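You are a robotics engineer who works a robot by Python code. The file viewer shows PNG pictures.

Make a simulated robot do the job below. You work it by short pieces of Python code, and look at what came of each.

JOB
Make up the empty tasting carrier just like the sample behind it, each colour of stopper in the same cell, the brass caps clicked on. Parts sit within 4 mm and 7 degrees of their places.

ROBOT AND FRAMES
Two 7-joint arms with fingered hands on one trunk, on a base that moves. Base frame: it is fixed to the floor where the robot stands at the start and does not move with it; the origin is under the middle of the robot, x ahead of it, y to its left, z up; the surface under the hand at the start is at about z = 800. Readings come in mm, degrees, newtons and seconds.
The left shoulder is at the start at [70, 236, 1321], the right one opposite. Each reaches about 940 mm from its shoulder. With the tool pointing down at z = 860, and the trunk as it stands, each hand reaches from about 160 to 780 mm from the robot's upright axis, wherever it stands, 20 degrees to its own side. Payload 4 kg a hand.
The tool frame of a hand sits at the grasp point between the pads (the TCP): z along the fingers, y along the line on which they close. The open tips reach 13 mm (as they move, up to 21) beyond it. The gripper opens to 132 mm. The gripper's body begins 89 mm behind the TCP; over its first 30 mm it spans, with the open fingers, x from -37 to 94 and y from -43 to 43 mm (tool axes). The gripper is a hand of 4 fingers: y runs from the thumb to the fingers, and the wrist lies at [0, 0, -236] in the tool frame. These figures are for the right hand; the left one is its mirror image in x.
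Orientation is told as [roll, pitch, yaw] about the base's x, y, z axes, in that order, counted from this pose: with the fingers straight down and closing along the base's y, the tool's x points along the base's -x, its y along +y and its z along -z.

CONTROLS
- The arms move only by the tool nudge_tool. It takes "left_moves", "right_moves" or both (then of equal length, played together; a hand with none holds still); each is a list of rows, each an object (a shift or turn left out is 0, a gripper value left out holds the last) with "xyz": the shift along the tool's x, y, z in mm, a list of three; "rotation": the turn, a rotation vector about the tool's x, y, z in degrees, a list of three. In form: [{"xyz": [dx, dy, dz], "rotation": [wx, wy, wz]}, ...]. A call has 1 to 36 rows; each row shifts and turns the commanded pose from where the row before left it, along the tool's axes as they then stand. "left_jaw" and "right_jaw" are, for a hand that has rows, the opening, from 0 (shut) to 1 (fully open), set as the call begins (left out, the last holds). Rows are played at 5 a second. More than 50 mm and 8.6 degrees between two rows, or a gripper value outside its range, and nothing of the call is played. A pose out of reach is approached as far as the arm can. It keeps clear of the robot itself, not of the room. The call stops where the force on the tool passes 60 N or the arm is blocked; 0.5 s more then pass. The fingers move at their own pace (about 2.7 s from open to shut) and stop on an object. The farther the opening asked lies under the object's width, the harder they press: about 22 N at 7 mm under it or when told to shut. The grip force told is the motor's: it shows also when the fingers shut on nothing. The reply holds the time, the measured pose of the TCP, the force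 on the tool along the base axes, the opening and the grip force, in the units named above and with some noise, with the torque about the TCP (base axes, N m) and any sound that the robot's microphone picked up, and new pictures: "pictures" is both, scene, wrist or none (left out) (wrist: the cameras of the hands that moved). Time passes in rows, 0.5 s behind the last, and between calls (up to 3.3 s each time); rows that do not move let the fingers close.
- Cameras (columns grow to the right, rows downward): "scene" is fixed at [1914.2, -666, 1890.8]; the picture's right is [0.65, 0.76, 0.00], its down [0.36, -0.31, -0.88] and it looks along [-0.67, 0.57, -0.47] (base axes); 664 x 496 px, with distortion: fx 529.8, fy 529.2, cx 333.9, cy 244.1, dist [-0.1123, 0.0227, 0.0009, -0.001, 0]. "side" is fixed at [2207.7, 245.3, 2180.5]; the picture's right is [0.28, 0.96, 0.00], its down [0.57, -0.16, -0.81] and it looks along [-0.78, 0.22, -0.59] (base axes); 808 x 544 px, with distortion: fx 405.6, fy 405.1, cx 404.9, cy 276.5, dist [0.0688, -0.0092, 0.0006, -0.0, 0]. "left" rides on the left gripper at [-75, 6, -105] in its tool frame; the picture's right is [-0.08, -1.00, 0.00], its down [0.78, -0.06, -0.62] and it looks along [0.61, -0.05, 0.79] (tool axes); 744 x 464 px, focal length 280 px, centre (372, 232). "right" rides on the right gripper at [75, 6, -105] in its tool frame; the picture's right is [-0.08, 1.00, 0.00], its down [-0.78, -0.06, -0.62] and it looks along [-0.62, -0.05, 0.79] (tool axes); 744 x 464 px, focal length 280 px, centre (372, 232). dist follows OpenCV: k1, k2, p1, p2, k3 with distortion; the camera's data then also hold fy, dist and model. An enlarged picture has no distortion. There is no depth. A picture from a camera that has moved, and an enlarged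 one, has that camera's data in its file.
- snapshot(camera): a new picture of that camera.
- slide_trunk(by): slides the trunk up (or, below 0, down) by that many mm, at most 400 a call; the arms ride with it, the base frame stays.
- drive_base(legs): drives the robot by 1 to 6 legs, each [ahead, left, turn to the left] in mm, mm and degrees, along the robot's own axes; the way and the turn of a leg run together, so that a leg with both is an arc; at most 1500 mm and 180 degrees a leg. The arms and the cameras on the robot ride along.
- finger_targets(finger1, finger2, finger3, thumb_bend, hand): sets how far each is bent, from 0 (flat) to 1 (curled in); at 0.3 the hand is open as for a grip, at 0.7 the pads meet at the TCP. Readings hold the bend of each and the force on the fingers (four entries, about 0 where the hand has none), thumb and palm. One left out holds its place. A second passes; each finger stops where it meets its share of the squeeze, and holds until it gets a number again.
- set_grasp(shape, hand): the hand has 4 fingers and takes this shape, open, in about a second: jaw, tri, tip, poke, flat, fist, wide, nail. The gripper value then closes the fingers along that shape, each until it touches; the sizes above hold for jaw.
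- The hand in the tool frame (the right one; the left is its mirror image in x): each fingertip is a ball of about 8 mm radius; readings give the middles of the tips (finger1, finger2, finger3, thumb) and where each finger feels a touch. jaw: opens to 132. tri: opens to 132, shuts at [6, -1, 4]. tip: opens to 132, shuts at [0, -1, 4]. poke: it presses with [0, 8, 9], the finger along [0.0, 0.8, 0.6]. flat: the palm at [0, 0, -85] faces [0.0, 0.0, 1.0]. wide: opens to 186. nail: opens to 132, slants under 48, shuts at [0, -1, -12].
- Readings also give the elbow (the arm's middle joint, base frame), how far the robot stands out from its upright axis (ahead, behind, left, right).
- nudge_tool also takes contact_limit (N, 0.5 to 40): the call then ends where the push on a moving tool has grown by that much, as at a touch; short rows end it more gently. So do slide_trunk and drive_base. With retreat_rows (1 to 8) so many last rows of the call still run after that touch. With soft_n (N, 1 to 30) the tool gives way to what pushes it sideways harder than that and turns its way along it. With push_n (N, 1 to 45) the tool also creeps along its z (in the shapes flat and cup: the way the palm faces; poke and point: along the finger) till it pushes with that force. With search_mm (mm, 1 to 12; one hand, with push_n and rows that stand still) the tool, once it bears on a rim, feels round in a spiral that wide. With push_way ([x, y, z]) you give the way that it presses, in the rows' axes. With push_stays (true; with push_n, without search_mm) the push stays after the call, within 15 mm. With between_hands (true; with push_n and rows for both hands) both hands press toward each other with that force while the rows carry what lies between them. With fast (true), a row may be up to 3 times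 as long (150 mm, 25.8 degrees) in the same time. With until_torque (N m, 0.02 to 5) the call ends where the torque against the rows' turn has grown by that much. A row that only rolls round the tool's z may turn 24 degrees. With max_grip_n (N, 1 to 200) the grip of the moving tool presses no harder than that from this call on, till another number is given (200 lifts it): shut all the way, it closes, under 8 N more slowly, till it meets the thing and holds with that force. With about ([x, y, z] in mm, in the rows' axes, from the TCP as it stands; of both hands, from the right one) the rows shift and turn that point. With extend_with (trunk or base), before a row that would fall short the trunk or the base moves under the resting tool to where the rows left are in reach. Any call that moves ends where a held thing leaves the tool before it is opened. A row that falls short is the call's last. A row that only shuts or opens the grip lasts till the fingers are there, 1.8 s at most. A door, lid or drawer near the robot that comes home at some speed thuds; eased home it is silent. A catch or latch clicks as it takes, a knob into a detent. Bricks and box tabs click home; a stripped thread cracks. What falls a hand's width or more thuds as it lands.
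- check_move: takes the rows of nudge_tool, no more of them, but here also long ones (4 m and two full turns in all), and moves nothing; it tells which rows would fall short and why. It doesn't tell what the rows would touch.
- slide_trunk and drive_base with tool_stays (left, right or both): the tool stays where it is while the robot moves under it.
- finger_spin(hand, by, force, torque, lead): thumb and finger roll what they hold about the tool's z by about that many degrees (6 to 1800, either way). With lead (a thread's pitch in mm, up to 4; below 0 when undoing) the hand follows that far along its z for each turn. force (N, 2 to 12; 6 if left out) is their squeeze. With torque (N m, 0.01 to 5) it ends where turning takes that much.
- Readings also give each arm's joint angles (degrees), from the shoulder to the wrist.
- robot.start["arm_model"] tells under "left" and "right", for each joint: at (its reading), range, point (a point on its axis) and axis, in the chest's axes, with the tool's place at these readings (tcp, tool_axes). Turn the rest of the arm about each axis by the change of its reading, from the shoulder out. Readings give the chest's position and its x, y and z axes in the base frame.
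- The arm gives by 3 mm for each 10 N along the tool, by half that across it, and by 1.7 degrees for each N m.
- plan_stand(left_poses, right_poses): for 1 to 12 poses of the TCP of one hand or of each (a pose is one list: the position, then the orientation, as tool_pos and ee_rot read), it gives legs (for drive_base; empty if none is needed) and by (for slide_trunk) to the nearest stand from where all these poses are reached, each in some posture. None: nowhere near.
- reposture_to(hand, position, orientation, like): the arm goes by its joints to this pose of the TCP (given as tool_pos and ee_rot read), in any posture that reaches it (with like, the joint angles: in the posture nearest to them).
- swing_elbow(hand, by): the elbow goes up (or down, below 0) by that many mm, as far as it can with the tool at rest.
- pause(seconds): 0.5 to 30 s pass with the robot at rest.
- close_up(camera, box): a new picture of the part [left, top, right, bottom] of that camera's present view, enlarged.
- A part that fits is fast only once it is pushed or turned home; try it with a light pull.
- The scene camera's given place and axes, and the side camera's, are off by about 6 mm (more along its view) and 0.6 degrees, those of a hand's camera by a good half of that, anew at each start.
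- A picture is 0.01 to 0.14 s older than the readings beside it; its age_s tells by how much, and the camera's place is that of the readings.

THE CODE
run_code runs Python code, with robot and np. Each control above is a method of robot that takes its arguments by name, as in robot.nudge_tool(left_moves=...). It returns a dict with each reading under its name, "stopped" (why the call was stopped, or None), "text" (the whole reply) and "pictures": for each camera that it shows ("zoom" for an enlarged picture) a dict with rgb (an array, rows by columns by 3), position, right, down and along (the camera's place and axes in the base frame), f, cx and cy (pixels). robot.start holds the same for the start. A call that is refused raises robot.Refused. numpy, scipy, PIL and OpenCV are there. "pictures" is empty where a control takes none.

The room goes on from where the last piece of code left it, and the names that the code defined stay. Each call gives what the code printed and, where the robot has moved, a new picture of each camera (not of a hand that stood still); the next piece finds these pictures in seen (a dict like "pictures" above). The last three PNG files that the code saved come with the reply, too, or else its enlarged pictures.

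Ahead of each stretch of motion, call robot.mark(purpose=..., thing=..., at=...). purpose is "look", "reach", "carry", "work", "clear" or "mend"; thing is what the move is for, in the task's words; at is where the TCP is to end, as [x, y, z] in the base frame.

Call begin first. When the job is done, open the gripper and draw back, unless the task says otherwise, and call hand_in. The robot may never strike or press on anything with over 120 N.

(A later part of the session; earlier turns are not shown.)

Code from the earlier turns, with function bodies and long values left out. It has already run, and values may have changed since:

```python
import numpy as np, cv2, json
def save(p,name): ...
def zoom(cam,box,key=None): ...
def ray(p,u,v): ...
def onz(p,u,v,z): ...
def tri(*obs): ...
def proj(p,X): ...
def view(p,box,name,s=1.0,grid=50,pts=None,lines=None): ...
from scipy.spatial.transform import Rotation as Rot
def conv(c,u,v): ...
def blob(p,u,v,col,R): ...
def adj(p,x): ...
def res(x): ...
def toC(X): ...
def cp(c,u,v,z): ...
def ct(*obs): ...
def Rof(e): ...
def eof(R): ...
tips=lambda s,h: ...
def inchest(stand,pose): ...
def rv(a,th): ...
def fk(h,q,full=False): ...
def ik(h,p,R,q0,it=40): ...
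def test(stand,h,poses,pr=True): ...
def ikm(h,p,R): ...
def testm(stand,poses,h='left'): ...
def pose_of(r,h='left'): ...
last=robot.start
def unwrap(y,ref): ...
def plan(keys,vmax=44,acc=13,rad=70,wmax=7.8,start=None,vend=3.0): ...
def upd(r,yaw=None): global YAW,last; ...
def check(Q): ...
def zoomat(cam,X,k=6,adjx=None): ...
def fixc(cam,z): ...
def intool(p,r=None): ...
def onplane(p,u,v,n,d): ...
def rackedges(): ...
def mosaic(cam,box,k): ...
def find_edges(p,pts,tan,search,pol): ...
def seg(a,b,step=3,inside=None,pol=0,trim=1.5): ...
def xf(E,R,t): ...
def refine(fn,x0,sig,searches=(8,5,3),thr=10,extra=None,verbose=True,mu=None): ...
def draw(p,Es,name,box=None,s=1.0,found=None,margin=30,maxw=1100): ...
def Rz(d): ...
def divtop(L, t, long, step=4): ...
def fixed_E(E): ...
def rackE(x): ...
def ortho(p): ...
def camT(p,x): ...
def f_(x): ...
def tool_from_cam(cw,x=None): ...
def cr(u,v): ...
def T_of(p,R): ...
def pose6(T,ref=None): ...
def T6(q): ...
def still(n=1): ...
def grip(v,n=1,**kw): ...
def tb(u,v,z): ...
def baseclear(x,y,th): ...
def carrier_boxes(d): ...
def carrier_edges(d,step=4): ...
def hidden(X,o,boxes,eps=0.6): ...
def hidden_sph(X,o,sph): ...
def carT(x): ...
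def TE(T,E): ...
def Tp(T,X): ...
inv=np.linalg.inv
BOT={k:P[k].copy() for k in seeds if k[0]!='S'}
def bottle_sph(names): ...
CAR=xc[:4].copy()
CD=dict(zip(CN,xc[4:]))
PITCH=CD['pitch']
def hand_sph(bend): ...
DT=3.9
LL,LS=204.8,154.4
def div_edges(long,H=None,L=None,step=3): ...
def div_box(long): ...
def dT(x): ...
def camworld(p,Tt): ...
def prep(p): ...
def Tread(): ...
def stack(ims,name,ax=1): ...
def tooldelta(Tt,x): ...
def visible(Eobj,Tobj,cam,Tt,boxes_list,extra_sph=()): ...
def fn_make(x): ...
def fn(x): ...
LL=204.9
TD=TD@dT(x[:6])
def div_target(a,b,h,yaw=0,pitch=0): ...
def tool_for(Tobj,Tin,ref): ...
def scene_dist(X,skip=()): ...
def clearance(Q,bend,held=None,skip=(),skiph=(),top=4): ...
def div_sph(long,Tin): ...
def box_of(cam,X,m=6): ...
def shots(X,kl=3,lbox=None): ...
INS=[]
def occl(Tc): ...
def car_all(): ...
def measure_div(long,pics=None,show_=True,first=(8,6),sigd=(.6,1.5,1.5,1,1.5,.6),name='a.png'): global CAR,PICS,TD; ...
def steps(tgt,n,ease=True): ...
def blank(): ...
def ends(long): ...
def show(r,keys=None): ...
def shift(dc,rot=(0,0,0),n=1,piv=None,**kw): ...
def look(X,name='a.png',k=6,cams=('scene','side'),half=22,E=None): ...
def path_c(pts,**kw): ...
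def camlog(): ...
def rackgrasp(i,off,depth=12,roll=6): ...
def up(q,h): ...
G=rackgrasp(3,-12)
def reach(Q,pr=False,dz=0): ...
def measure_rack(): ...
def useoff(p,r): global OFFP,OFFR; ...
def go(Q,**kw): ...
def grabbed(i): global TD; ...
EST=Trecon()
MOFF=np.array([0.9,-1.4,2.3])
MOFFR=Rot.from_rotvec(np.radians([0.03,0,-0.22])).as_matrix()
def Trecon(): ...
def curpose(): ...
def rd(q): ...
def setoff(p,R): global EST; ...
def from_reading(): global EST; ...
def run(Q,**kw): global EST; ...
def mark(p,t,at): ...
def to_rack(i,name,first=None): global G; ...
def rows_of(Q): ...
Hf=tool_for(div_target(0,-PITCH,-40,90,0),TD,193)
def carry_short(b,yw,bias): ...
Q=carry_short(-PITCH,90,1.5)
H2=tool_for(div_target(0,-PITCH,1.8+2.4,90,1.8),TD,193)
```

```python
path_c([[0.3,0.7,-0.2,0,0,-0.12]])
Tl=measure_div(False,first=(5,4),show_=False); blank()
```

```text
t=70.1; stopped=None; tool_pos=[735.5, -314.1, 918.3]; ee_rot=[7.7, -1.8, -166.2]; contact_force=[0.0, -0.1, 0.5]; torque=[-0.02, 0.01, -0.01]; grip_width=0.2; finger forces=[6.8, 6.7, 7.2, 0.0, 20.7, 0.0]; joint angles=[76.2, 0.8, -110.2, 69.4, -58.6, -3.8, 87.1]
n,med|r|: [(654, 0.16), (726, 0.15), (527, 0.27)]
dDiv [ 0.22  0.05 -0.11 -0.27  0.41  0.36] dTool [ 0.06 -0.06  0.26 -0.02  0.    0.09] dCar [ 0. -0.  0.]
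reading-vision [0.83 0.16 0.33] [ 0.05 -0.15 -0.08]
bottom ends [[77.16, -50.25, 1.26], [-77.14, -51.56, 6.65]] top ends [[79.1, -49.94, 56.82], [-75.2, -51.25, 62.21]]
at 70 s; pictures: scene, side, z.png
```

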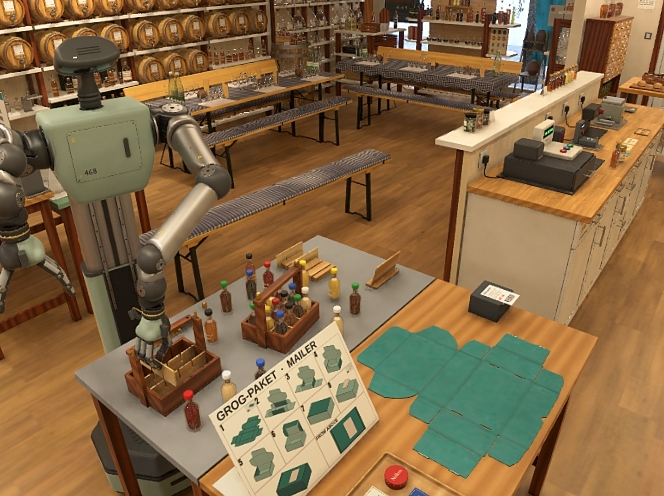

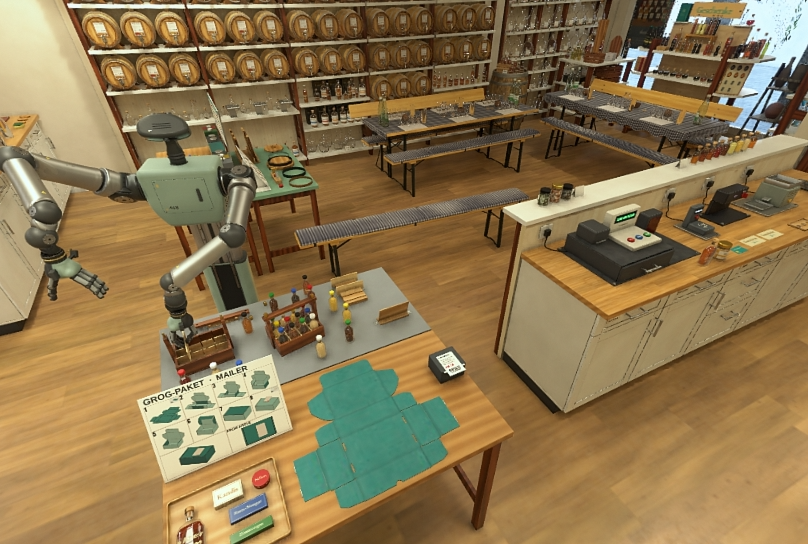

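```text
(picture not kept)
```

```python
look(Tp(carT(CAR),[[76,-50.6,0],[-76,-50.6,2]]),cams=('scene','side','left'),half=14)
print(last['text'])
```

```text
t: 70.1
left_tool_pos: [735.5, -314.1, 918.3]
left_ee_rot: [7.7, -1.8, -166.2]
left_contact_force: [0.0, -0.1, 0.5]
left_torque: [-0.02, 0.01, -0.01]
left_grip_width: 0.2
left_grasp_force: 21.7
left_shape: jaw
left_bend: [0.7, 0.71, 0.71, 0.7]
left_finger forces: [6.8, 6.7, 7.2, 0.0, 20.7, 0.0]
left_fingertips: [[-22.6, 6.6, 4.3], [-0.4, 7.1, 5.2], [23.0, 6.3, 4.6], [-0.9, -8.9, 3.0]]
left_touch: [[-22.8, 1.6, 3.9], [-0.2, 1.4, 3.9], [24.2, 1.5, 4.7], [-0.1, -2.4, 3.7]]
left_joint angles: [76.2, 0.8, -110.2, 69.4, -58.6, -3.8, 87.1]
left_elbow: [646.4, -28.0, 1348.1]
right_tool_pos: [757.3, -554.4, 1249.2]
right_ee_rot: [0.2, 0.0, -4.1]
right_contact_force: [0.7, -0.5, -0.5]
right_torque: [0.04, -0.02, -0.02]
right_grip_width: 131.9
right_grasp_force: 0.1
right_shape: jaw
right_bend: [0.3, 0.3, 0.3, 0.3]
right_finger forces: [0.1, 0.0, 0.0, 0.0, 0.0, 0.0]
right_fingertips: [[22.8, 74.1, 5.0], [-0.2, 74.3, 4.9], [-23.0, 74.2, 5.0], [-0.3, -74.9, 3.6]]
right_joint angles: [-41.5, 145.5, 34.4, 98.9, -61.2, 34.1, 53.9]
right_elbow: [481.9, -646.2, 1645.8]
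left joints allow a turn about the tool's z of: [280.0, -120.0]
trunk travel left (down, up): [-924.0, 16.0]
robot x, y, heading: [227.2, -206.0, -4.1]
stands out: [609.0, 288.0, 300.0, 504.0]
chest position: [233.7, -209.7, 1443.1]
chest axes: [[0.9974, -0.0722, -0.004], [0.0722, 0.9974, 0.0012], [0.0039, -0.0015, 1.0]]
at 70 s; pictures: a.png
```

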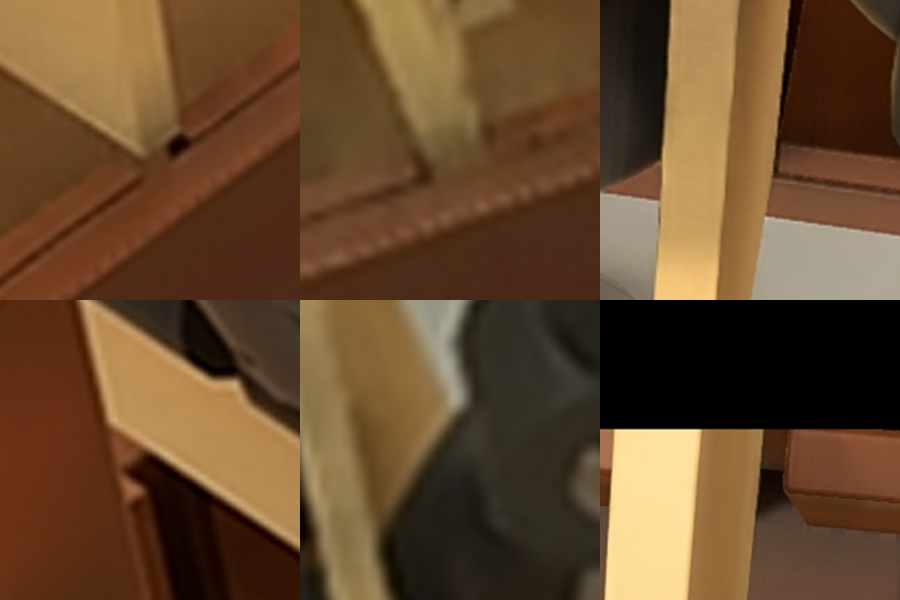

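```python
mark('work','first short divider',Hf)
path_c([[0,0.05,-0.3,0,0,-0.25],[0,0.1,-1.1,0,0,-0.3],[0,0.15,-2,0,0,-0.3],[0,0.25,-3,0,0,-0.35],[0,0.3,-4.2,0,0,-0.4]],contact_limit=2.5)
Tl=measure_div(False,first=(5,4),show_=False); blank()
```

```text
t=71.8; stopped=None; tool_pos=[735.0, -313.0, 915.6]; ee_rot=[7.7, -1.8, -166.6]; contact_force=[0.3, -0.1, -0.3]; torque=[-0.02, 0.0, -0.02]; grip_width=0.2; finger forces=[6.6, 6.6, 7.6, 0.0, 20.5, 0.1]; joint angles=[75.9, 0.9, -110.5, 69.2, -58.0, -4.1, 86.3]
n,med|r|: [(644, 0.16), (716, 0.16), (515, 0.27)]
dDiv [ 0.01 -0.03  0.01 -0.03  0.06  0.01] dTool [-0.41  0.63  0.09 -0.2  -0.27 -0.12] dCar [0.01 0.01 0.01]
reading-vision [0.81 0.33 1.74] [0.25 0.12 0.04]
bottom ends [[77.16, -50.19, -2.53], [-77.16, -50.09, 2.2]] top ends [[78.87, -49.6, 53.04], [-75.46, -49.5, 57.77]]
at 72 s; pictures: scene, left, side, z.png
```

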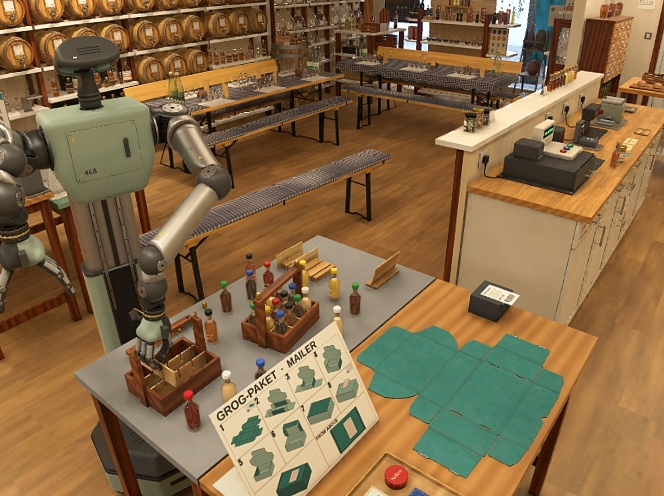

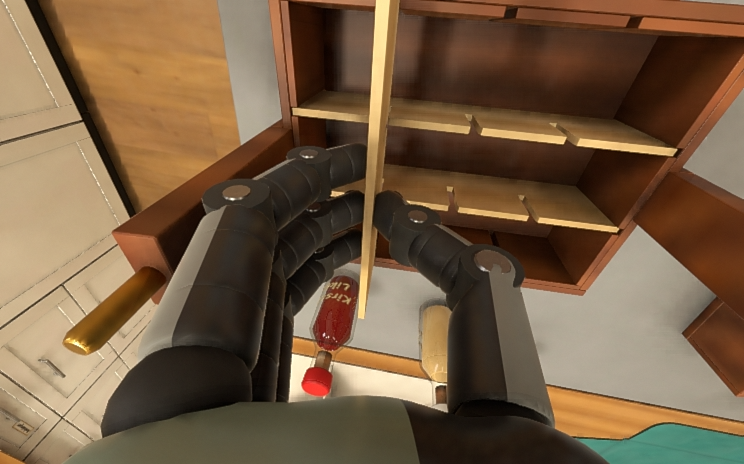

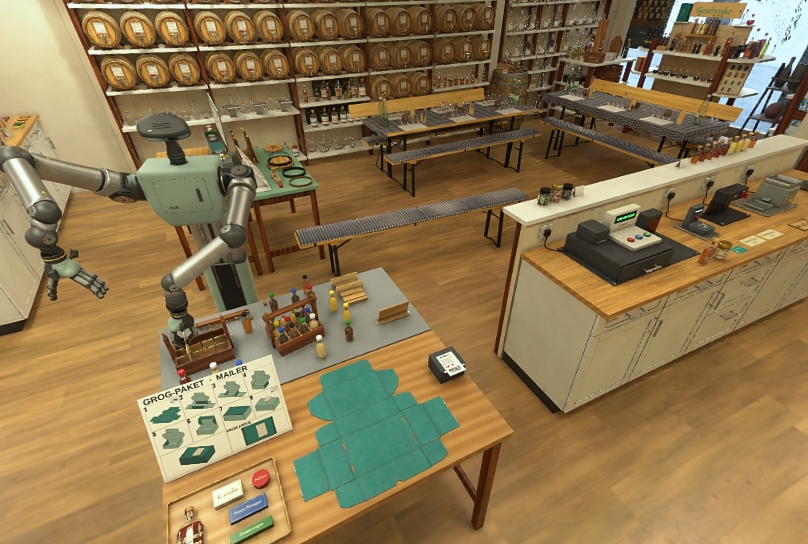

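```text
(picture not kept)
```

```python
pts=[]
for db,dz,ry in[(-0.6,-0.3,0),(-0.8,-0.9,-0.2),(-0.8,-1.6,-0.45),(-0.85,-2.4,-0.7),(-0.9,-3.4,-1.0),(-0.95,-4.8,-1.4),(-1.0,-6.8,-1.75)]:
    pts.append([51*np.radians(ry),db,dz,0,ry,0])
path_c(pts,contact_limit=2.5)
Tl=measure_div(False,first=(5,4),show_=False); blank()
```

```text
t=73.5; stopped=None; tool_pos=[735.6, -314.0, 908.6]; ee_rot=[7.8, 0.1, -166.8]; contact_force=[0.0, -0.4, -0.1]; torque=[0.02, 0.01, 0.0]; grip_width=0.2; finger forces=[6.7, 6.6, 7.5, 0.0, 20.7, 0.0]; joint angles=[75.2, 0.5, -111.1, 69.8, -57.2, -6.7, 87.0]
n,med|r|: [(639, 0.16), (708, 0.15), (490, 0.27)]
dDiv [-0.01  0.05 -0.07 -0.03 -0.09 -0.02] dTool [ 0.23  0.19 -0.13  0.08 -0.01  0.1 ] dCar [-0.01  0.   -0.  ]
reading-vision [2.46 0.48 1.67] [ 0.1  -0.04 -0.25]
bottom ends [[77.48, -50.81, -7.14], [-76.92, -50.93, -7.29]] top ends [[77.42, -50.38, 48.46], [-76.98, -50.5, 48.3]]
at 73 s; pictures: scene, left, side, z.png
```

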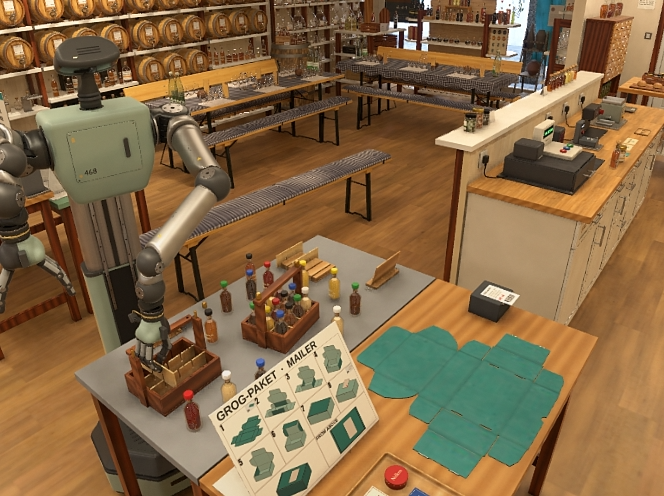

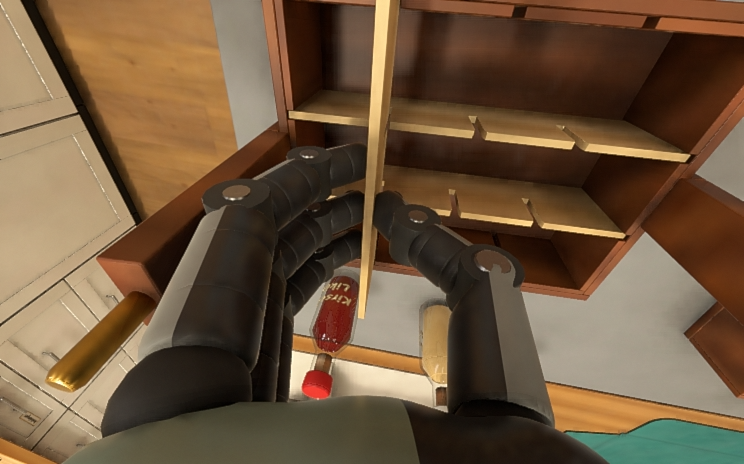

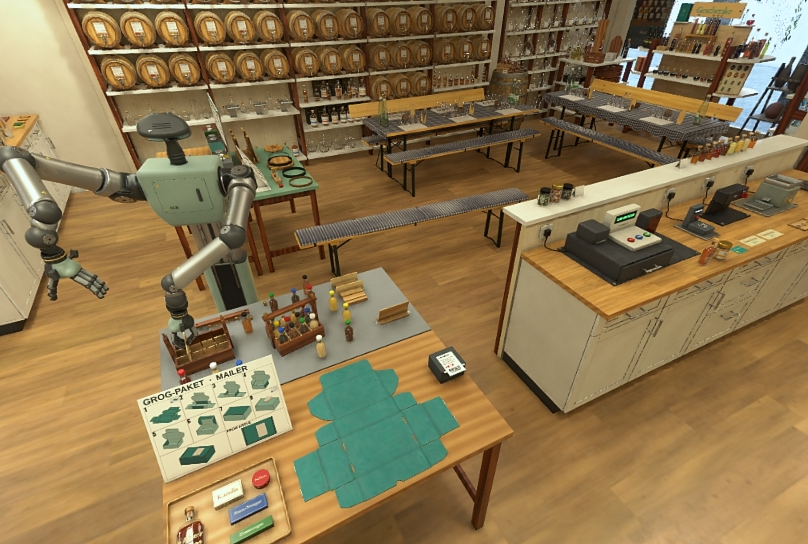

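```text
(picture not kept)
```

```python
def sink_short(da,db):
    tipz=Tp(inv(carT(CAR))@EST,[[-23,7,4.7],[23,7,4.7]])[:,2].min(); D=tipz-9.0; print('sink',D)
    zs=[3,7,11,15,18,20.5,23,26]; zs+=list(np.linspace(26,D,max(2,int((D-26)/2.2)+1))[1:])
    path_c([[da*min(1,z/10),db*min(1,z/10),-z] for z in zs],contact_limit=4)
sink_short(-0.2,-0.1)
Tl=measure_div(False,first=(5,4),show_=False); blank()
```

```text
sink 31.065550657374004
t=76.0; stopped=None; tool_pos=[733.3, -313.7, 876.6]; ee_rot=[7.8, 0.1, -166.8]; contact_force=[0.2, -0.5, 0.1]; torque=[0.02, -0.02, -0.01]; grip_width=0.2; finger forces=[6.7, 6.6, 7.9, 0.0, 20.8, 0.0]; joint angles=[71.9, -1.0, -112.6, 64.9, -54.5, -7.0, 84.1]
n,med|r|: [(565, 0.22), (617, 0.18), (386, 0.27)]
dDiv [ 0.08  0.61  0.28 -0.21  0.05  0.13] dTool [ 0.01  0.27 -1.1  -0.01  0.28  0.03] dCar [-0.11 -0.04  0.01]
reading-vision [0.32 0.65 1.83] [ 0.1  -0.32 -0.28]
bottom ends [[76.81, -50.34, -39.11], [-77.59, -50.87, -39.07]] top ends [[76.82, -49.93, 16.49], [-77.58, -50.45, 16.52]]
at 76 s; pictures: scene, left, side, z.png
```

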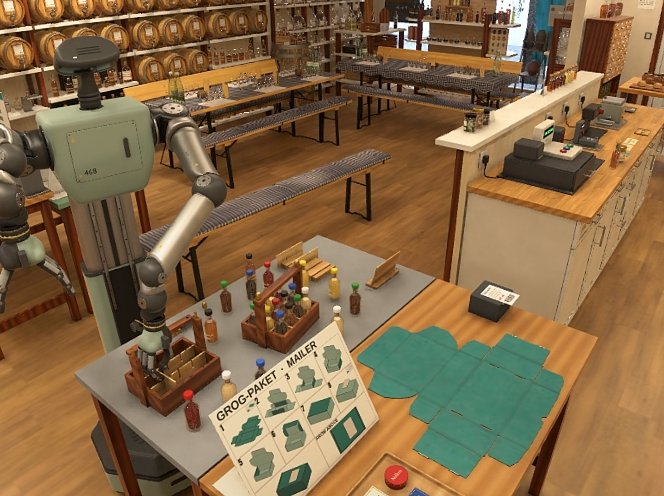

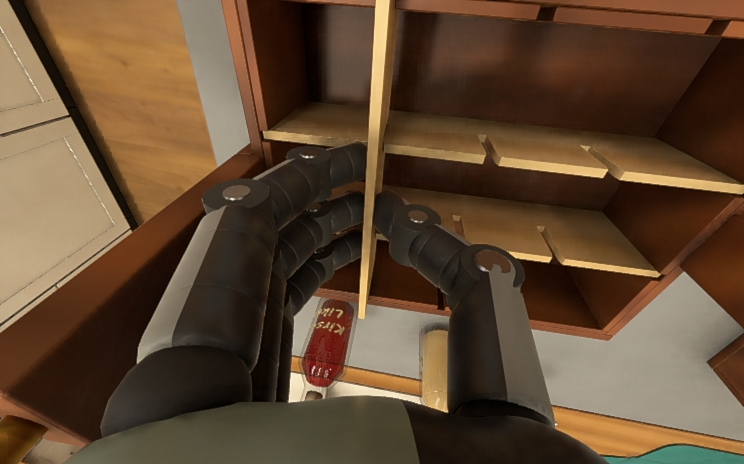

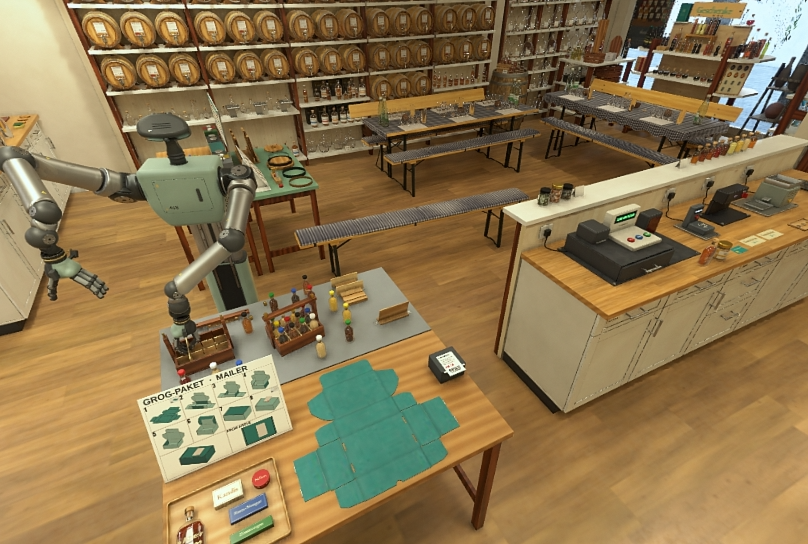

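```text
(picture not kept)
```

```python
c0=curpose(); mark('clear','first short divider',[c0[0],c0[1],1000]); grip(0.065)
def check_seat(T,long=False):
    Tt=Trecon(); E=divtop(LL if long else LS,DT,long,3); Tc=carT(CAR)
    X=Tp(Tc@T,E[:,:3]); pics=shots(np.vstack([X,X+[0,0,20]]),3); global PICS; PICS=pics
    C=[pics['scene'],pics['side'],camworld(pics['left'],Tt)]
    V=[visible(E,Tc@T,c_,Tt,[(Tc,carrier_boxes(CD))],bottle_sph(list(BOT))) for c_ in C]
    fn=lambda x:[(c_,TE(Tc@T@dT(np.r_[x[0],x[1],x[2],x[3],0,x[4]]),E)[v]) for c_,v in zip(C,V)]
    x=refine(fn,np.zeros(5),[.5,.5,2,1,.3],searches=(8,5,3)); Tn=T@dT(np.r_[x[0],x[1],x[2],x[3],0,x[4]])
    L=LL if long else LS; print('top ends',Tp(Tn,[[0,-L/2,0],[0,L/2,0]]).round(2).tolist())
    draw(C[0],[fn(x)[0][1]],'a.png',maxw=600,margin=60); return Tn
Ts=check_seat(T_of(np.array([0,-PITCH,-1.5]),Rz(90)))
```

```text
t=77.5; stopped=None; tool_pos=[733.3, -313.6, 876.7]; ee_rot=[7.8, 0.1, -166.8]; contact_force=[-0.4, -0.7, 0.2]; torque=[-0.01, -0.01, -0.01]; grip_width=8.2; finger forces=[0.0, 0.1, 0.1, 0.1, 0.0, 0.0]; joint angles=[71.9, -1.0, -112.6, 65.0, -54.5, -7.0, 84.1]
  >> left_mean force: [-0.05, -0.05, -0.14]
n,med|r|: [(36, 0.12), (90, 0.42), (94, 0.1)]
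top ends [[77.2, -50.7, -0.95], [-77.2, -51.06, -1.57]]
a.png origin 327 227 scale 2.5
at 77 s; pictures: scene, left, side, a.png
```

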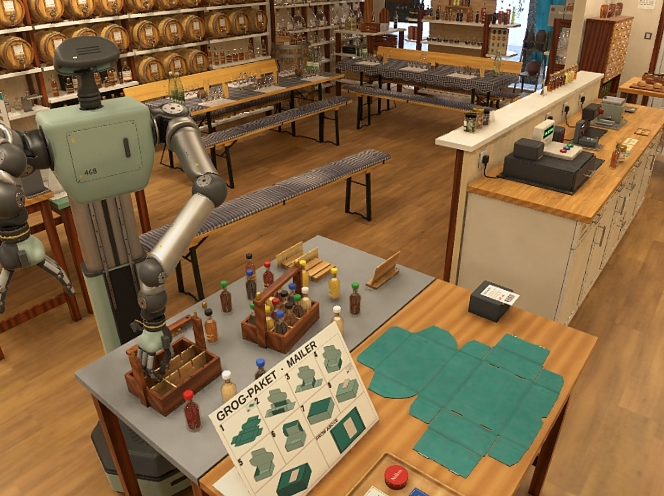

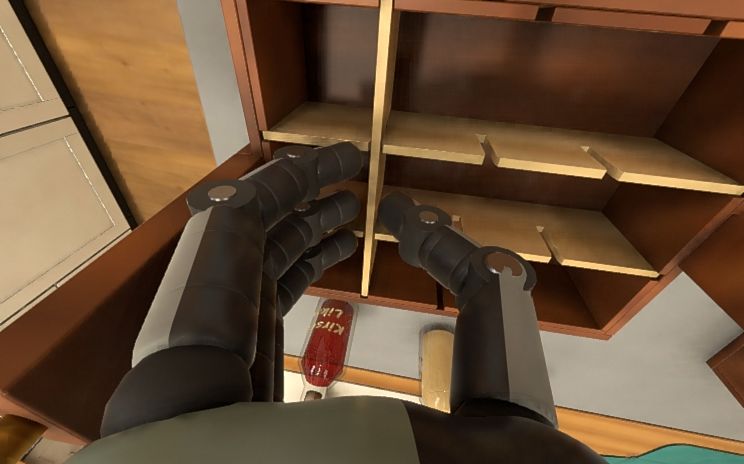

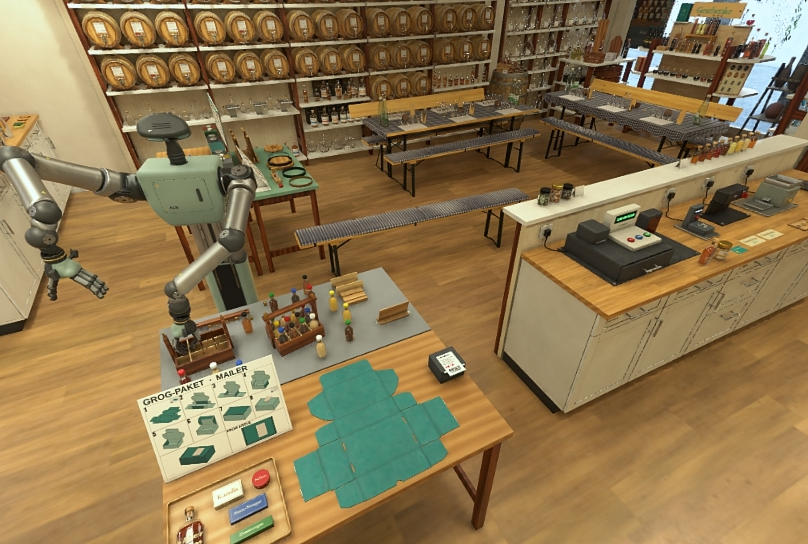

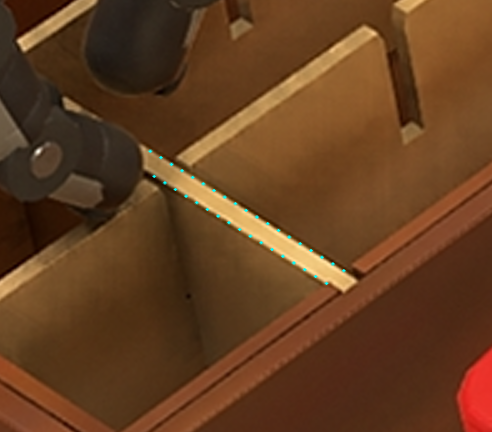

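```python
INS.append((T_of(np.array([0,-50.75,-1.4]),Rz(90)),False)); TD_short=TD.copy()
def cw(a,b,z): return list(Tp(carT(CAR),[a,b,0])[:2])+[z]
c0=curpose()
Q=to_rack(2,'',first=[cw(-8,-25,985)+list(c0[3:5])+[c0[5]-5]])
```

```text
27
clear: [(('hand', 'rack'), (13.2, 24.0)), (('hand', 'posts'), (13.6, 0.0)), (('hand', 'carrier'), (49.2, 0.0)), (('hand', 'red1'), (50.7, 16.25))]
joint margins [22, 24, 24, 24, 25, 26, 27, 27, 24, 22, 20, 19, 19, 18, 17, 16, 16, 17, 19, 23, 27, 31, 36, 41, 42, 43]
at 77 s; pictures: none, as the robot has not moved
```

```python
mark('reach','second short divider',G); go(Q,left_jaw=0.105)
x=measure_rack()
print('now',pose6(Trecon()),'goal',np.round(G,2))
if np.abs(x[:3]).max()<5:
    run(plan([up(G,15),G],rad=8,vmax=20,acc=8)); grip(0.0); print(last['text'].split('left_touch')[1][:90])
```

```text
t=83.6; stopped=None; tool_pos=[450.3, 431.8, 888.6]; ee_rot=[6.6, -0.1, 100.5]; contact_force=[0.4, 0.4, -0.5]; torque=[0.02, 0.02, 0.0]; grip_width=13.6; finger forces=[0.1, 0.1, 0.1, 0.1, 0.0, 0.1]; joint angles=[83.4, 95.7, -137.7, 85.4, -42.3, 4.9, -84.3]
n,med|r|: [(113, 0.07)]
n,med|r|: [(115, 0.08)]
dTool [ 0.4   0.97 -0.54  0.11 -0.16 -0.28] [0.18 0.6  0.44 0.13 0.26 0.03]
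reading-vision [ 0.86 -3.32  3.07] [ 0.07 -0.21  0.11]
a.png origin 120 0 scale 0.8219
now [449.44 435.12 885.53   6.82  -0.07 100.39] goal [449.04 434.15 856.06   7.     0.   100.67]
t=84.8; stopped=None; tool_pos=[448.6, 431.6, 859.4]; ee_rot=[6.8, 0.0, 100.9]; contact_force=[0.3, -0.4, 0.5]; torque=[-0.04, -0.03, 0.0]; grip_width=13.6; finger forces=[0.0, 0.0, 0.0, 0.1, 0.0, 0.0]; joint angles=[78.8, 89.2, -142.9, 82.1, -32.7, 8.3, -78.6]
t=85.9; stopped=None; tool_pos=[448.9, 431.6, 859.6]; ee_rot=[6.7, 0.0, 100.9]; contact_force=[0.1, -0.8, -0.7]; torque=[-0.01, -0.01, 0.01]; grip_width=0.1; finger forces=[3.5, 3.9, 3.9, 0.0, 11.2, 0.1]; joint angles=[78.8, 89.2, -142.8, 82.1, -32.7, 8.2, -78.6]
  >> left_mean force: [0.15, 0.03, 0.38]
: [[-23.3, 0.7, 5.1], [-0.6, 0.8, 5.6], [22.6, 0.7, 4.1], [-0.9, -2.9, 4.3]]
left_joint an
at 86 s; pictures: scene, left, side, a.png
```

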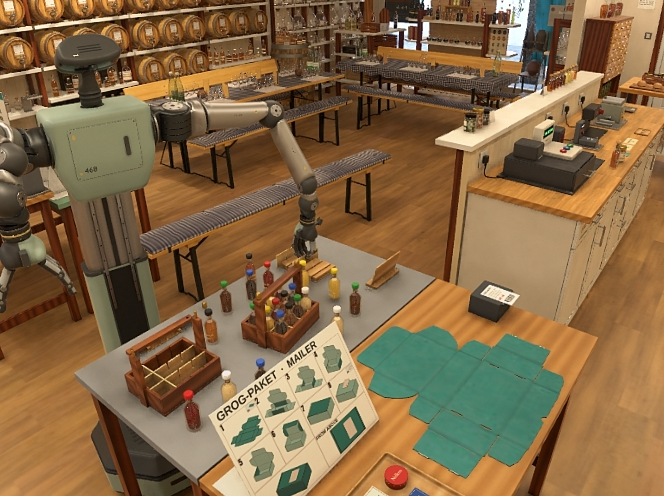

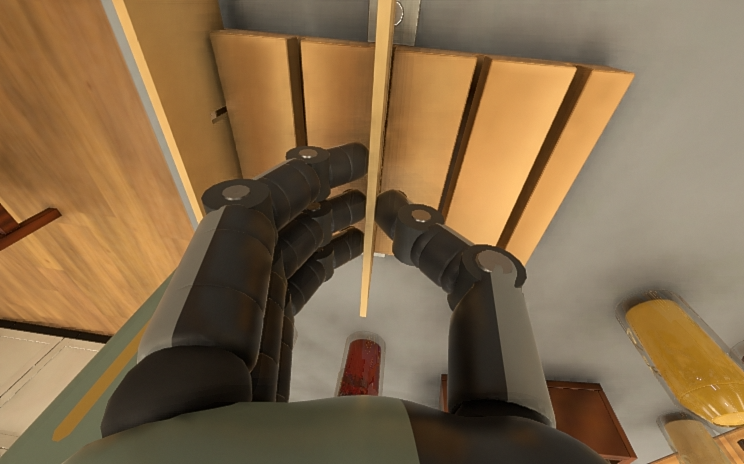

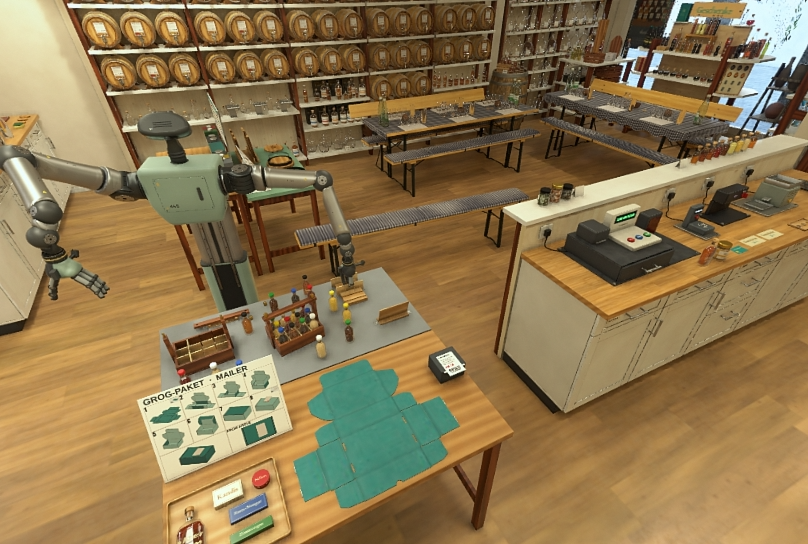

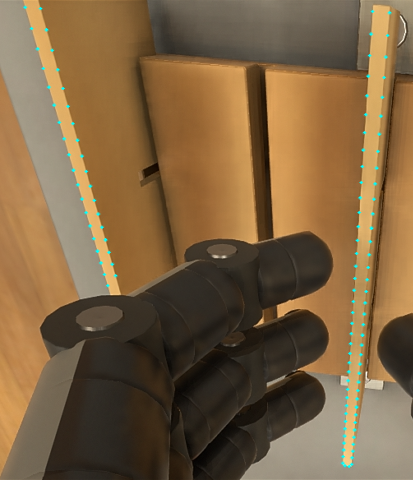

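```python
grabbed(2)
Q=carry_short(0,90,0); Hf=tool_for(div_target(0,0,-39,90,0),TD,193)
mark('carry','second short divider',Hf); go(Q)
Tl=measure_div(False,first=(20,14,10,6),sigd=(1,2,1.5,1,2,1))
```

```text
in tool [ 0.    0.67 -3.94]
[ 721.5 -265.1  923.8    7.5   -2.1  193.8]
30
clear: [(('held', 'carrier'), (6.6, 26.0)), (('held', 'posts'), (16.6, 17.5)), (('held', 'sample'), (32.8, 9.5)), (('held', 'red1'), (43.1, 5.75)), (('hand', 'posts'), (43.1, 26.0)), (('hand', 'rack'), (46.0, 0.0))]
joint margins [26, 33, 39, 33, 29, 27, 26, 24, 22, 18, 14, 10, 8, 8, 12, 16, 19, 21, 23, 24, 25, 26, 27, 27, 28, 29, 29, 29, 28]
t=92.2; stopped=None; tool_pos=[725.8, -267.1, 928.1]; ee_rot=[7.5, -1.9, -166.1]; contact_force=[0.4, 0.7, 0.6]; torque=[-0.04, 0.02, 0.0]; grip_width=0.5; finger forces=[6.1, 7.0, 6.2, 0.0, 19.3, 0.0]; joint angles=[75.7, 9.5, -108.1, 79.2, -59.7, -8.0, 86.8]
n,med|r|: [(731, 0.17), (820, 0.16), (537, 0.19)]
dDiv [ 0.4   0.37 -0.2   0.45  0.4   0.6 ] dTool [ 3.85 -1.91  1.01 -0.1  -0.26 -0.08] dCar [ 0.02  0.05 -0.01]
reading-vision [ 0.47 -0.06  3.27] [0.12 0.04 0.19]
bottom ends [[79.8, -2.24, 7.1], [-74.5, -3.64, 12.57]] top ends [[81.76, -1.69, 62.66], [-72.53, -3.1, 68.13]]
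at 92 s; pictures: scene, left, side, a.png
```

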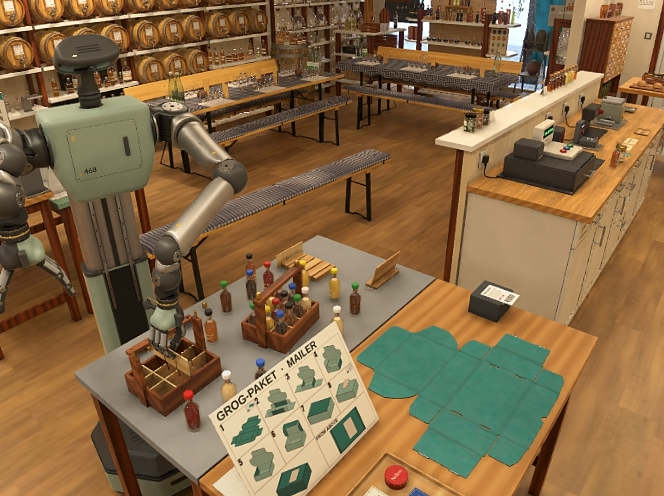

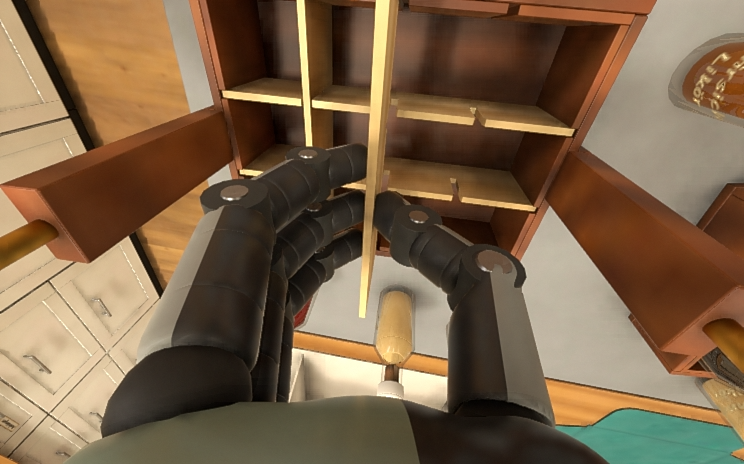

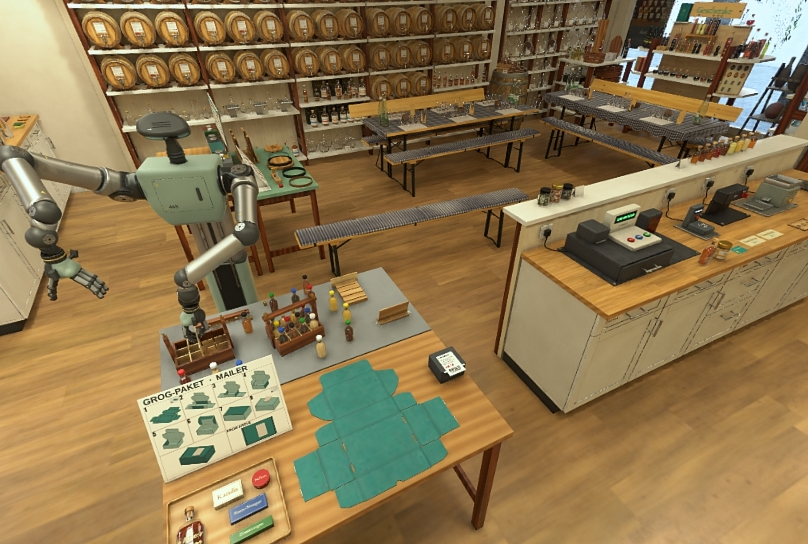

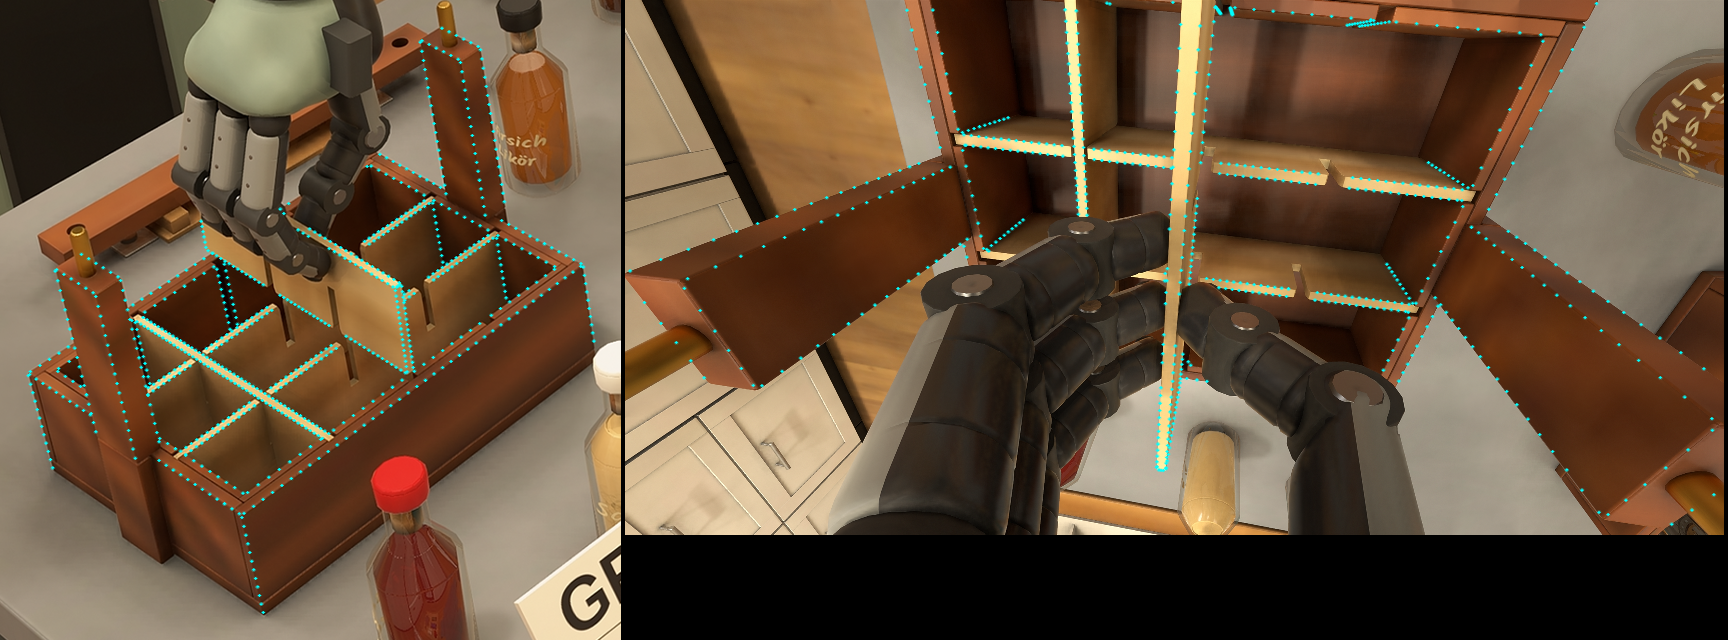

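```python
RC=Rz(0.08)@EST[:3,:3]
def rows_of(Q):
    D=RC@EST[:3,:3].T; rows=[]
    for a,b in zip(Q[:-1],Q[1:]):
        Ra,Rb=Rof(a[3:]),Rof(b[3:])
        rows.append(dict(xyz=((D@Ra).T@(b[:3]-a[:3])).round(3).tolist(),rotation=np.degrees(Rot.from_matrix((D@Ra).T@(D@Rb)).as_rotvec()).round(4).tolist()))
    return rows
def run(Q,**kw):
    global EST,RC
    D=RC@EST[:3,:3].T
    r=robot.nudge_tool(left_moves=rows_of(Q),**kw); upd(r,Q[-1][5] if not r['stopped'] else None)
    EST=T6(Q[-1]); RC=D@EST[:3,:3]; d=pose_of(r)[0]-MOFF-EST[:3,3]
    if r['stopped'] or np.linalg.norm(d)>5 or 'push_n' in kw:
        from_reading(); print('  (pose from reading; off by',d,')')
        if r['stopped']: RC=EST[:3,:3].copy()
    return r
def rcinfo(): print('cmd-vision rot',np.degrees(Rot.from_matrix(RC@EST[:3,:3].T).as_rotvec()))
H2=tool_for(div_target(0,0.15,2.0+2.6,89.95,2.0),TD,193)
run(steps(H2,3))
Tl=measure_div(False,first=(8,6),show_=False); rcinfo(); blank()
```

```text
t=93.7; stopped=None; tool_pos=[722.2, -263.1, 922.3]; ee_rot=[6.7, -1.9, -166.6]; contact_force=[0.6, 0.4, 0.4]; torque=[0.0, -0.03, 0.01]; grip_width=0.5; finger forces=[6.1, 7.0, 6.3, 0.0, 19.4, 0.1]; joint angles=[75.3, 9.2, -108.6, 78.9, -60.0, -8.2, 86.4]
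n,med|r|: [(724, 0.19), (819, 0.18), (522, 0.22)]
dDiv [ 0.01 -0.08  0.15  0.09  0.   -0.01] dTool [-0.57  0.75  0.03  0.38  0.13  0.32] dCar [ 0.04 -0.02  0.  ]
reading-vision [0.65 1.33 2.67] [-0.02 -0.01 -0.07]
bottom ends [[76.7, 1.77, 1.92], [-77.59, 1.03, 7.67]] top ends [[78.77, 1.4, 57.48], [-75.52, 0.66, 63.23]]
cmd-vision rot [-0.38 -0.13 -0.24]
at 94 s; pictures: scene, left, side, z.png
```

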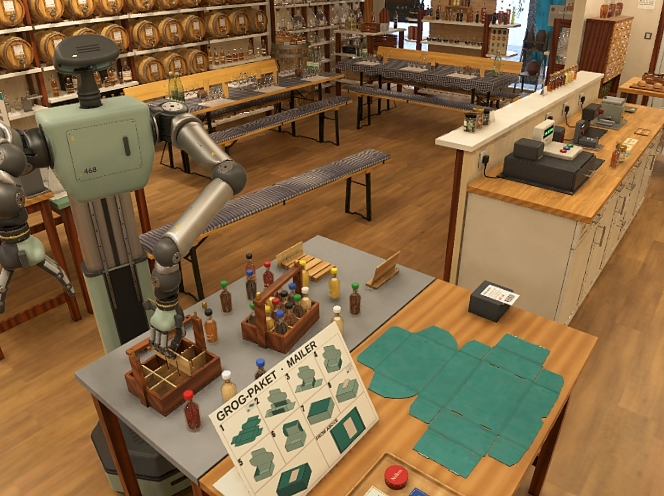

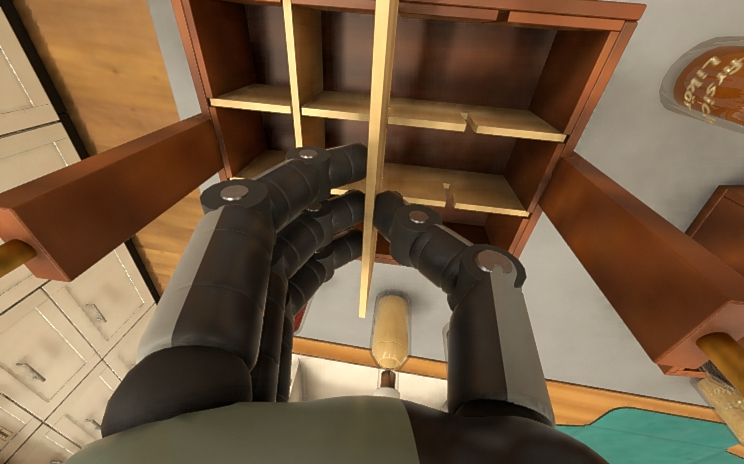

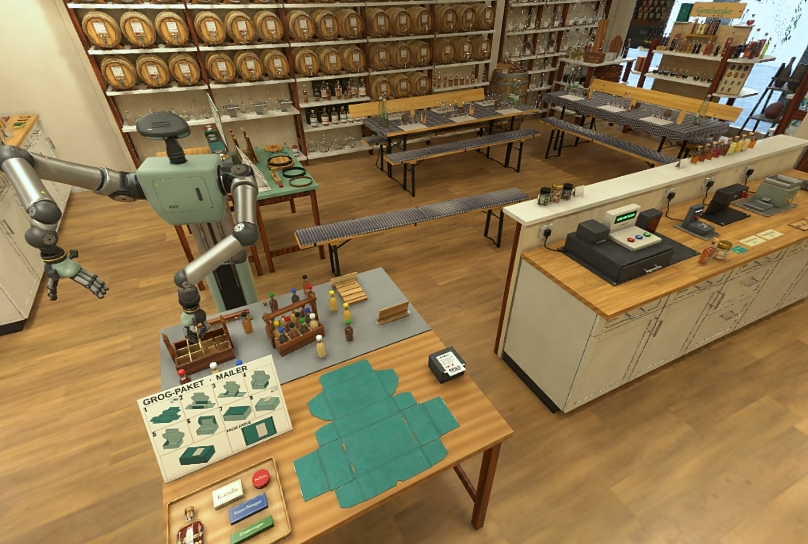

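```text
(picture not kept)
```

```python
path_c([[0.2,-0.8,-0.3,0,0,-0.15],[0.3,-1.4,-0.6,0,0,-0.25]])
Tl=measure_div(False,first=(6,4),show_=False); rcinfo(); blank()
```

```text
t=94.5; stopped=None; tool_pos=[722.1, -265.3, 921.0]; ee_rot=[6.6, -1.9, -166.8]; contact_force=[0.3, -0.9, 0.0]; torque=[-0.01, 0.01, -0.01]; grip_width=0.5; finger forces=[6.2, 7.0, 6.3, 0.1, 19.4, 0.0]; joint angles=[75.3, 8.9, -108.5, 78.6, -60.0, -8.2, 86.4]
n,med|r|: [(724, 0.18), (815, 0.16), (530, 0.21)]
dDiv [-0.02  0.25 -0.23 -0.08 -0.01  0.01] dTool [-0.78  0.99 -0.16 -0.04  0.02  0.24] dCar [-0.02  0.03 -0.  ]
reading-vision [ 0.71 -0.57  2.13] [ 0.11 -0.01 -0.26]
bottom ends [[76.28, 1.45, 1.01], [-78.01, 0.7, 6.61]] top ends [[78.3, 1.09, 56.57], [-76.0, 0.35, 62.17]]
cmd-vision rot [-0.34 -0.15 -0.48]
at 95 s; pictures: scene, side, z.png
```

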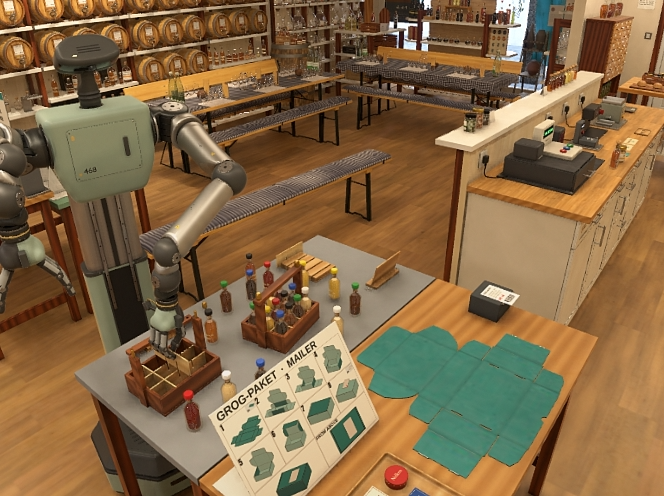

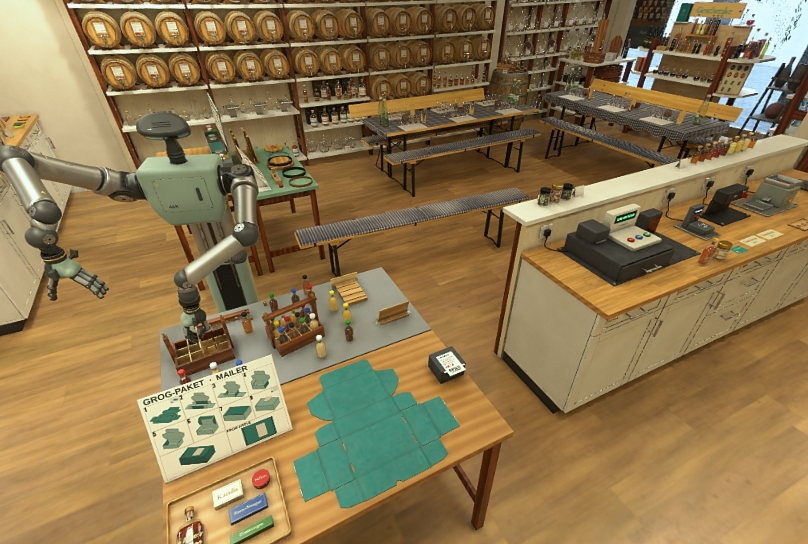

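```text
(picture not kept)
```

```python
path_c([[0.6,-1.1,-0.1,0,0,-0.1]])
Tl=measure_div(False,first=(6,4),show_=False); rcinfo(); blank()
```

```text
t=95.2; stopped=None; tool_pos=[723.6, -265.5, 922.9]; ee_rot=[6.6, -1.9, -166.8]; contact_force=[-0.1, 0.4, 0.1]; torque=[0.01, -0.03, 0.03]; grip_width=0.5; finger forces=[6.1, 6.9, 6.4, 0.0, 19.4, 0.1]; joint angles=[75.2, 8.8, -108.5, 78.2, -60.0, -8.0, 86.2]
n,med|r|: [(728, 0.18), (812, 0.17), (526, 0.21)]
dDiv [ 0.01 -0.16  0.11 -0.    0.01 -0.  ] dTool [ 0.32  0.74 -0.54  0.03 -0.02  0.11] dCar [ 0.   -0.03 -0.01]
reading-vision [ 1.04 -0.58  4.67] [ 0.08  0.02 -0.28]
bottom ends [[77.57, 1.06, 0.52], [-76.73, 0.27, 6.03]] top ends [[79.55, 0.68, 56.08], [-74.75, -0.1, 61.59]]
cmd-vision rot [-0.38 -0.13 -0.6 ]
at 95 s; pictures: scene, side, z.png
```

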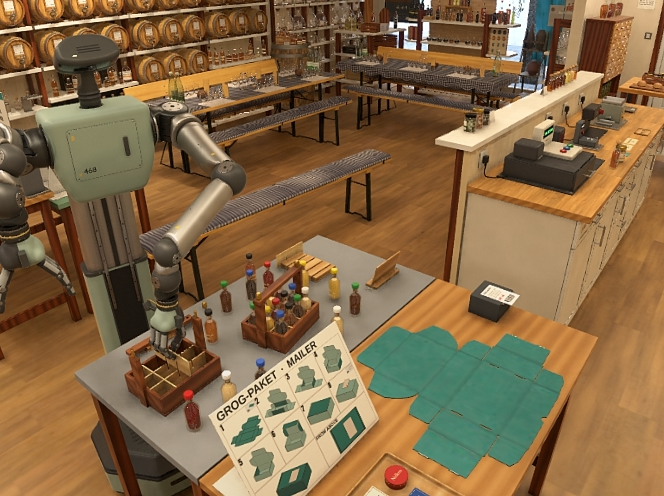

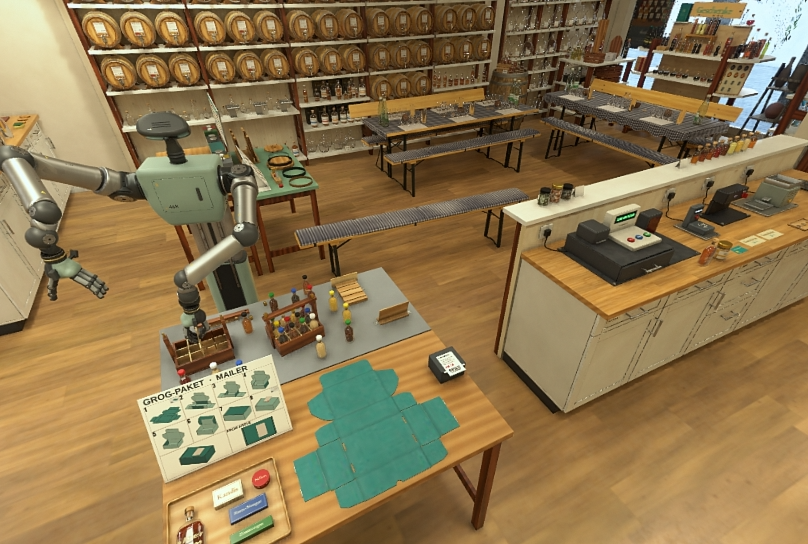

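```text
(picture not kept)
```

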